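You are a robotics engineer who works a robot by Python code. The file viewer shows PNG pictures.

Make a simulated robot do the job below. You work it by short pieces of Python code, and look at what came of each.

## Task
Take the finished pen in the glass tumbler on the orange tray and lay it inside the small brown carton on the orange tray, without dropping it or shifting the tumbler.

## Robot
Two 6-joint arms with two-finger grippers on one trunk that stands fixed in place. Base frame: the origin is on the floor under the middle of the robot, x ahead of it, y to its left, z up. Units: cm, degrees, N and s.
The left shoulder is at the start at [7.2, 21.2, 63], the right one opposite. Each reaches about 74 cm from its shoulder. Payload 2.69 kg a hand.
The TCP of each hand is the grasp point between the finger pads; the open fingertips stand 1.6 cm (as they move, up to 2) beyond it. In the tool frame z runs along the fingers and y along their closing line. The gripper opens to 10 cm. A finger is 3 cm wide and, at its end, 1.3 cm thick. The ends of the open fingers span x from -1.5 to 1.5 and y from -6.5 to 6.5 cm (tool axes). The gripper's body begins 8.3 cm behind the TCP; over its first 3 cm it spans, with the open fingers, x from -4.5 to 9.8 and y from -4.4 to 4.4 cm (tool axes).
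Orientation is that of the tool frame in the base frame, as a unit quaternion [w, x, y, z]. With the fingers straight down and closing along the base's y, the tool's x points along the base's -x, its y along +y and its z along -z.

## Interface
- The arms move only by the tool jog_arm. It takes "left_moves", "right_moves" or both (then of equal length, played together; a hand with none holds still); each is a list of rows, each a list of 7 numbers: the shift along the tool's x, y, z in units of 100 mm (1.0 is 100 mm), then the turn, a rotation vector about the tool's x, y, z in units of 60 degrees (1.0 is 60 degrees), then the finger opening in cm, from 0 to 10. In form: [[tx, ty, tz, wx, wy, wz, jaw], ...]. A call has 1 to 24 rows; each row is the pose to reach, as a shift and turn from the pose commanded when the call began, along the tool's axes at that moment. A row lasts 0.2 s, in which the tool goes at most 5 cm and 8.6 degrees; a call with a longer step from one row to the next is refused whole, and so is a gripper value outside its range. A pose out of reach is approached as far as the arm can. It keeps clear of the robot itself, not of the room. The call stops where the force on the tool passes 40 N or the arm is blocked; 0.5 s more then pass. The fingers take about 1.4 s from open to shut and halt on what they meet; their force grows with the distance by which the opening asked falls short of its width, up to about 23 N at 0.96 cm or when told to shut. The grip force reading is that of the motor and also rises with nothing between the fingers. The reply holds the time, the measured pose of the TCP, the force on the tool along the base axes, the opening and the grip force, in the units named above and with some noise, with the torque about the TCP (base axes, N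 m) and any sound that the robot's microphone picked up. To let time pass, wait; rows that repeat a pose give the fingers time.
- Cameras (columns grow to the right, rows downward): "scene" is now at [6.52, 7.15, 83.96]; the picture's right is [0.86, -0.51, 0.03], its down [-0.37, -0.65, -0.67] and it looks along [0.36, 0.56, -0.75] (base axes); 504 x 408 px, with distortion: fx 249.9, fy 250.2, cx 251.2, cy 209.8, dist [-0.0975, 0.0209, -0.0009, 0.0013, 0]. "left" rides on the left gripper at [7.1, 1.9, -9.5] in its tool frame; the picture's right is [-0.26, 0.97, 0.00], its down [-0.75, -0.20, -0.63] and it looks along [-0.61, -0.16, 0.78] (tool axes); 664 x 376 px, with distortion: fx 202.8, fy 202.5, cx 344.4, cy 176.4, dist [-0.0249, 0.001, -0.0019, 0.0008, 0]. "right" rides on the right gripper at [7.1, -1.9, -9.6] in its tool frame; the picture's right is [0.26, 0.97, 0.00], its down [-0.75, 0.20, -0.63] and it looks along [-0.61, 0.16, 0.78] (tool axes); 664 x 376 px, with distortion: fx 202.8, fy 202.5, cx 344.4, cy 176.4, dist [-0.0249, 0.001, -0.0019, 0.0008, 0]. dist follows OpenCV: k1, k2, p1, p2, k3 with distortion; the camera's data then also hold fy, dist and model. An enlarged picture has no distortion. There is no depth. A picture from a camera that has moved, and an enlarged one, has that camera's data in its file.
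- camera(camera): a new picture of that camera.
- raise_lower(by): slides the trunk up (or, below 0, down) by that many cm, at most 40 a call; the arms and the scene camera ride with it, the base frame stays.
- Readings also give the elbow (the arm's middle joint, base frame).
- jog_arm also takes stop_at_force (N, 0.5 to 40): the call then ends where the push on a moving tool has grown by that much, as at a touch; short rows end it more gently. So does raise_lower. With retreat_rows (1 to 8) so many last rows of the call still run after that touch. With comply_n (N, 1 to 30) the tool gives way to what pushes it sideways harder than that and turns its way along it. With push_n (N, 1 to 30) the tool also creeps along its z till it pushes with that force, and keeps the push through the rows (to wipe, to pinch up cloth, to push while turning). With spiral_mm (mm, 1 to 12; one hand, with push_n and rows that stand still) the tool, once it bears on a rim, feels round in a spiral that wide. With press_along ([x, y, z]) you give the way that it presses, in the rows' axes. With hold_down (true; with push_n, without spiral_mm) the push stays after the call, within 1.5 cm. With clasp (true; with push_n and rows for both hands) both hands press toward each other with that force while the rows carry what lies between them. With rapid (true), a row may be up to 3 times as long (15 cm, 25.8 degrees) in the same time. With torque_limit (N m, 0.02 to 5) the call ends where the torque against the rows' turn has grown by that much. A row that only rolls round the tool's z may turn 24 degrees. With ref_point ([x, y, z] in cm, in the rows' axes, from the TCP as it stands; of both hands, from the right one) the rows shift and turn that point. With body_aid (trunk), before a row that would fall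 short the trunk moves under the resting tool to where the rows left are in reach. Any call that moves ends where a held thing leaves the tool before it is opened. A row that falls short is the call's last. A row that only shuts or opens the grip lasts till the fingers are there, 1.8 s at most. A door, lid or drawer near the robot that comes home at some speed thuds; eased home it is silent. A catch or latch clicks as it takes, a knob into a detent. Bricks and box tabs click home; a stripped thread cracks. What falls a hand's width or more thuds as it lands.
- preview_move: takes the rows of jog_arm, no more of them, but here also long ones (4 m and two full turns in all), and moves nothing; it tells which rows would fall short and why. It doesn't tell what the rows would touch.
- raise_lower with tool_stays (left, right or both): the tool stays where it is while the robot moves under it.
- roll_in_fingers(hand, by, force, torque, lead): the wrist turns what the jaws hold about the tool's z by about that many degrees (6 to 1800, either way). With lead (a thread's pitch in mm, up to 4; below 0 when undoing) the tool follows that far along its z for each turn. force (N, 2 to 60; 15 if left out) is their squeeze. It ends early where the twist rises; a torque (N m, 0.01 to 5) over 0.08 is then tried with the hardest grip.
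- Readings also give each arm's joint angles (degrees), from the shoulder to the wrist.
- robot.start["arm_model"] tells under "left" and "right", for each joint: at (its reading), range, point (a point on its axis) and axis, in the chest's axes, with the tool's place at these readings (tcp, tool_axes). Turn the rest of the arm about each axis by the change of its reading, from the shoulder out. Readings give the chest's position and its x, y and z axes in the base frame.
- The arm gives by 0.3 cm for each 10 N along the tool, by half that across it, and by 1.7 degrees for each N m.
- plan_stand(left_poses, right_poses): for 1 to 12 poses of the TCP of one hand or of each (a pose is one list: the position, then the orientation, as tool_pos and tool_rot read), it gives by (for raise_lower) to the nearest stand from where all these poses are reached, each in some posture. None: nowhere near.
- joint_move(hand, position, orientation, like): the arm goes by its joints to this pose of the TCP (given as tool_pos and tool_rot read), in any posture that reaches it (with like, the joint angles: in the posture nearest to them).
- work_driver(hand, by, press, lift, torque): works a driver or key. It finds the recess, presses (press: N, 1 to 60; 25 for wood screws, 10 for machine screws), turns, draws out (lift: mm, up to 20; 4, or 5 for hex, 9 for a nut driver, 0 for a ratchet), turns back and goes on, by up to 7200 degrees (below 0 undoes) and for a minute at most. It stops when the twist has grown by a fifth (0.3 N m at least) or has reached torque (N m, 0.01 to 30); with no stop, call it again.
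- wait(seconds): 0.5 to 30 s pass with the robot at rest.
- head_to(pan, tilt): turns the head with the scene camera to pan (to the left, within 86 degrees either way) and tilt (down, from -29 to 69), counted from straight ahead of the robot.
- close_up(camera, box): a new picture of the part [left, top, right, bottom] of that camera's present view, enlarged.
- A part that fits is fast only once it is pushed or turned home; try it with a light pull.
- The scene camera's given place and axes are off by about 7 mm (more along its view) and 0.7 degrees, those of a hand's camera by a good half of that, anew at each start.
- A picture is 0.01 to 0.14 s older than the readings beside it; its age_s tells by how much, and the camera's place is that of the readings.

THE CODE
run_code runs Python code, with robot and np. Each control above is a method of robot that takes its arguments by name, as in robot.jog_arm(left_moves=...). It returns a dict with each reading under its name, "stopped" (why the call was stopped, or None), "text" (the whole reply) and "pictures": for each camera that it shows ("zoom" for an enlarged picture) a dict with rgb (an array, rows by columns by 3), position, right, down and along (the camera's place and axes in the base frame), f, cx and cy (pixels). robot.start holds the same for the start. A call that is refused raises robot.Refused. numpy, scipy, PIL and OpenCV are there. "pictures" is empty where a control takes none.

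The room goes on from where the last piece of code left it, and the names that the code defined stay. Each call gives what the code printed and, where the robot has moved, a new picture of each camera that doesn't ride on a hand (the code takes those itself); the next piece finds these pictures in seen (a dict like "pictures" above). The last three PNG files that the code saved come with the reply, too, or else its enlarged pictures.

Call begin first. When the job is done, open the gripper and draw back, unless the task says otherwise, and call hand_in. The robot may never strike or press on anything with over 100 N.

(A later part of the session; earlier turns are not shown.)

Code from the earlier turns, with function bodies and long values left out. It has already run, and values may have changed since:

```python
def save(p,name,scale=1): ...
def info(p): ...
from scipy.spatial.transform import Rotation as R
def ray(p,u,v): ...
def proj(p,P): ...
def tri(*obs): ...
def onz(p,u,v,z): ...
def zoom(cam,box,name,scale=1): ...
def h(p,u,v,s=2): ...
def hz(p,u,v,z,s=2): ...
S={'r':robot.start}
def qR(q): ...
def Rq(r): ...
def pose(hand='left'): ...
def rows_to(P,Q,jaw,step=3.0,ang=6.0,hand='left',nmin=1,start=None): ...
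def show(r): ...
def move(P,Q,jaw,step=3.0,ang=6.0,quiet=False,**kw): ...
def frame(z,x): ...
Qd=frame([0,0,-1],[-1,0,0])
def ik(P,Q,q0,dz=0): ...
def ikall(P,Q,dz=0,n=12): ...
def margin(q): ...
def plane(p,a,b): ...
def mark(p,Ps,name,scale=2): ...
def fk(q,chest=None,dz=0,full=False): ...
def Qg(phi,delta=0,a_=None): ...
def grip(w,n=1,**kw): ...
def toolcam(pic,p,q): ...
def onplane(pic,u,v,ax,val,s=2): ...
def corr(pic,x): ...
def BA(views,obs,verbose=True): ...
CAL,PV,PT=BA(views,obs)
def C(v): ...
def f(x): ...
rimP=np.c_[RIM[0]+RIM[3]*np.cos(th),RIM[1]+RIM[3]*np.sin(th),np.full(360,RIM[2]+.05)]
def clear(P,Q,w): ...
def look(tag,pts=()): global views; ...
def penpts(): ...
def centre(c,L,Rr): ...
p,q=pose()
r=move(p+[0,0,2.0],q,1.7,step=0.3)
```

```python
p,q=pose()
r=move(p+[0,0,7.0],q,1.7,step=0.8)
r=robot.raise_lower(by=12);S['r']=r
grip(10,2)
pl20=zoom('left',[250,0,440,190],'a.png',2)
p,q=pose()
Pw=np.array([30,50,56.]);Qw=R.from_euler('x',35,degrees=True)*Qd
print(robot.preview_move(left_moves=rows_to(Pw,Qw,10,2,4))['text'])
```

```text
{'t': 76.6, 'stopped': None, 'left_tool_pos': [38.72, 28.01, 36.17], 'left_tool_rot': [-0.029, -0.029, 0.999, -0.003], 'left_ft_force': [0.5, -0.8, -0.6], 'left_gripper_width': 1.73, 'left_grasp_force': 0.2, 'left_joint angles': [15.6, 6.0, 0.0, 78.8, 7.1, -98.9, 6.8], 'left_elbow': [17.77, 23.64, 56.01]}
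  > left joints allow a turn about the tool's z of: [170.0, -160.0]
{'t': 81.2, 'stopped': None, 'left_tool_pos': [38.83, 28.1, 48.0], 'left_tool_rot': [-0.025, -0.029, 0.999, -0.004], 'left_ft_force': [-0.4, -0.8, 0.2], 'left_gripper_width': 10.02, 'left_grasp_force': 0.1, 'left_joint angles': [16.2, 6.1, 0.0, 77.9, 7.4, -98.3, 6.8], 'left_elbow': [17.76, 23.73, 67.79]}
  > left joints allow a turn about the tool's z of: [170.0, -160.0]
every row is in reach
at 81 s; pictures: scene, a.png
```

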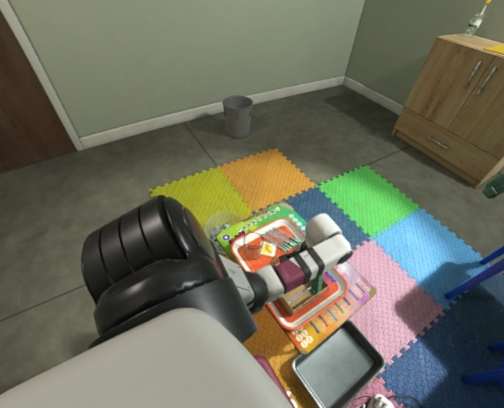

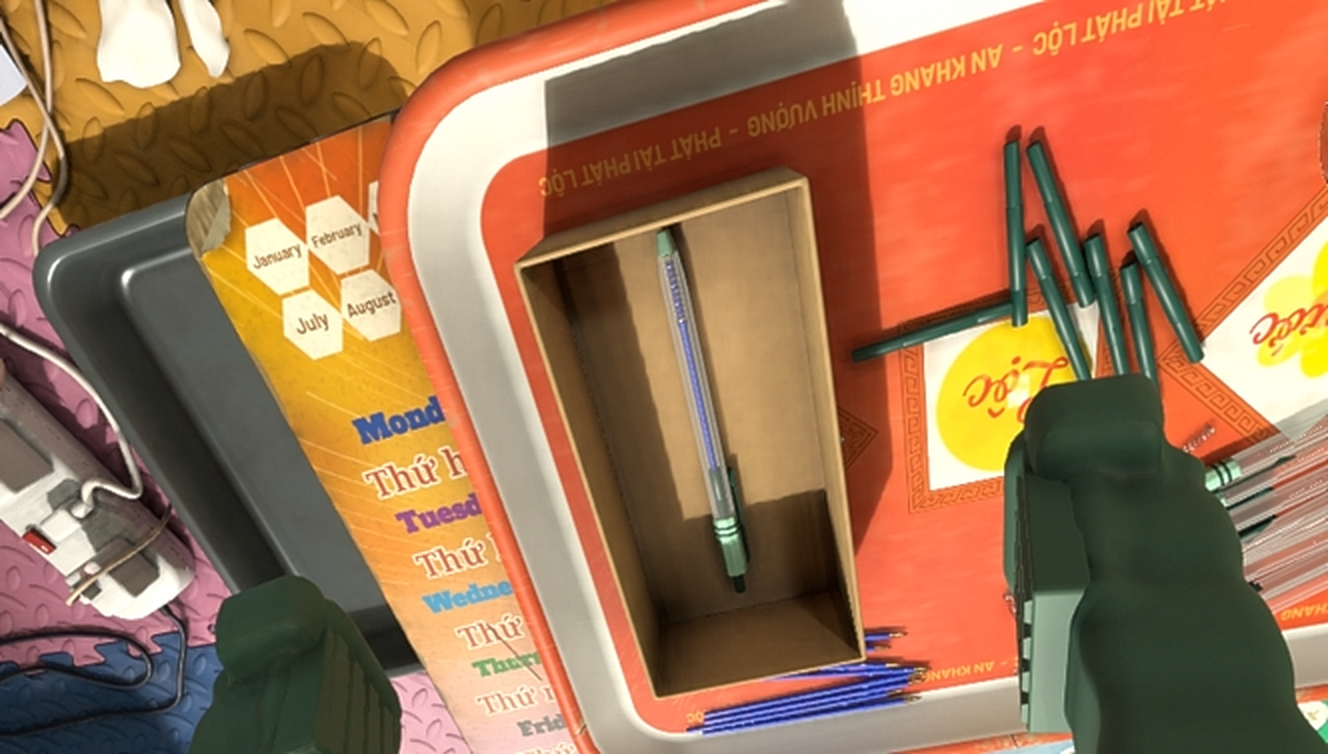

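```python
r=robot.raise_lower(by=4);S['r']=r
zf=zoom('scene',[225,205,295,265],'a.png',2)
mark(corr(zf,CAL['S']),[(P,'blue') for P in rimP[::30]],'a.png')
lf=zoom('left',[260,0,560,200],'b.png',2)
mark(corr(lf,CAL['L']),[(P,'blue') for P in rimP[::30]]+[(np.array(c),'red') for c in ([35.42,23.66,30.9],[35.04,32.51,30.8],[52.31,24.52,30.8],[51.72,33.43,30.8])],'b.png')
```

```text
at 82 s; pictures: scene, a.png, b.png
```

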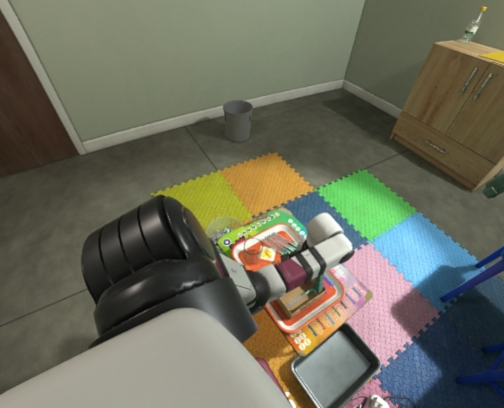

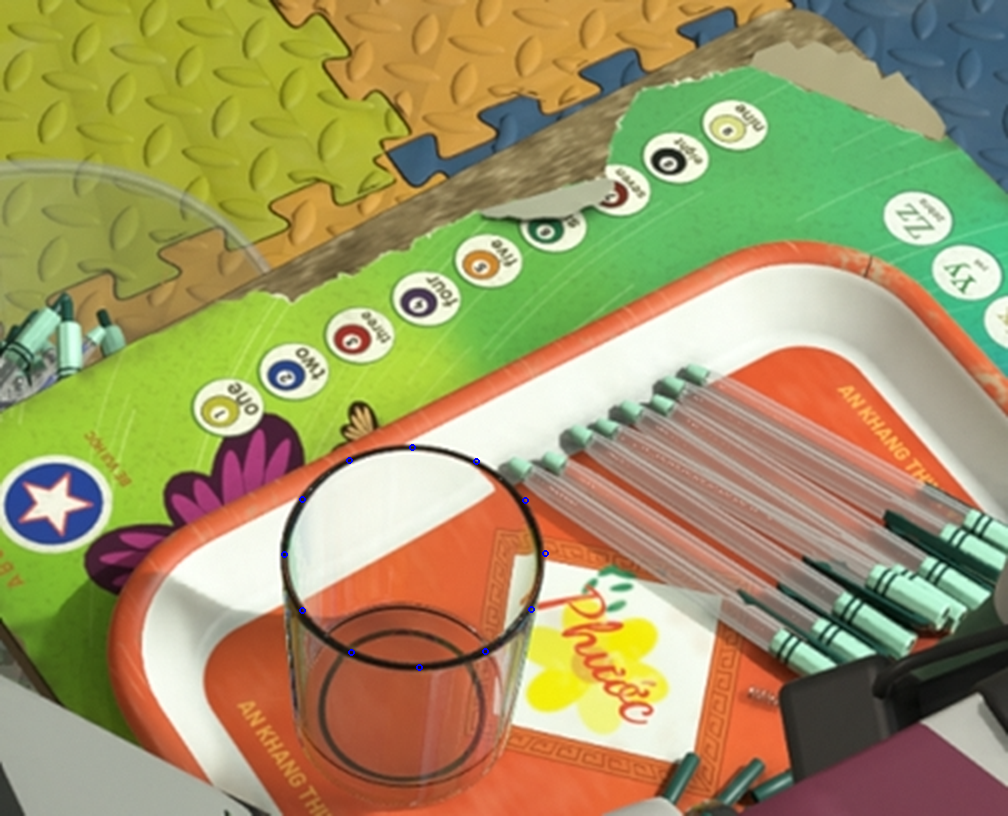

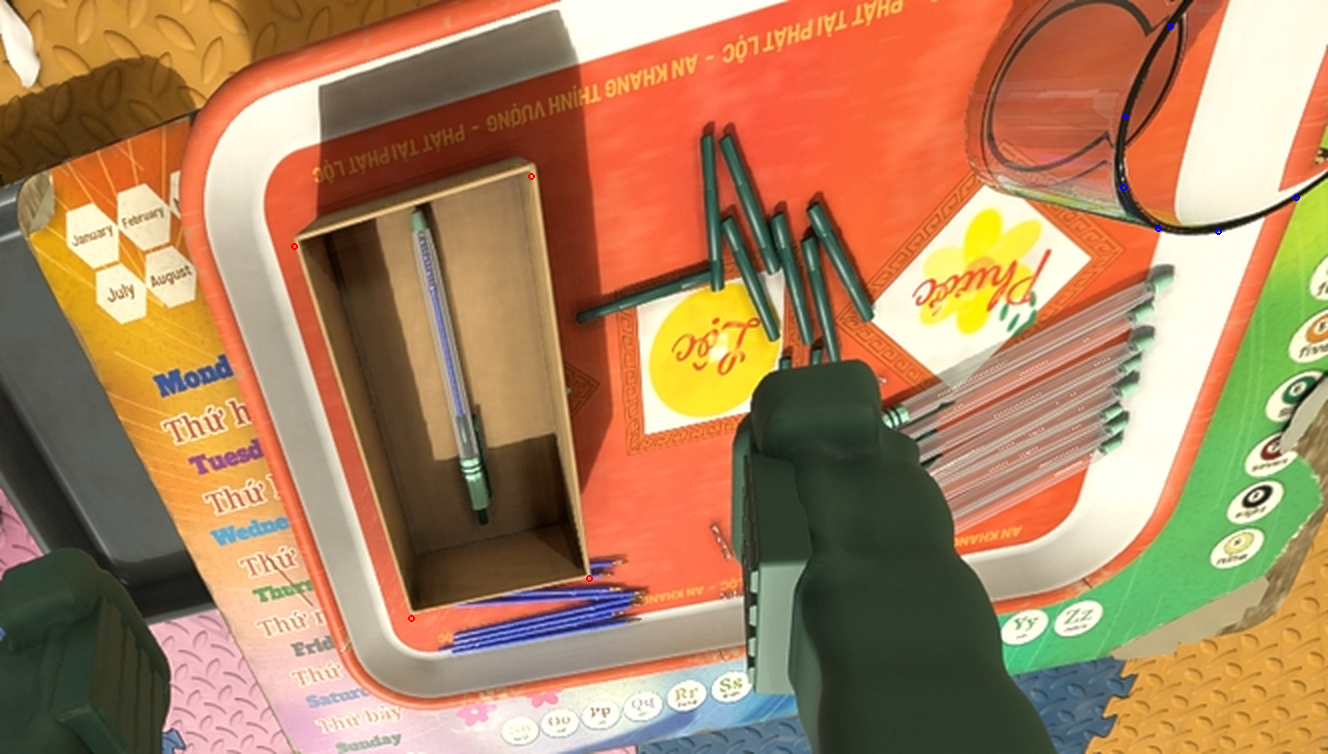

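Request:
hand_in()

```text
Handed in.
```

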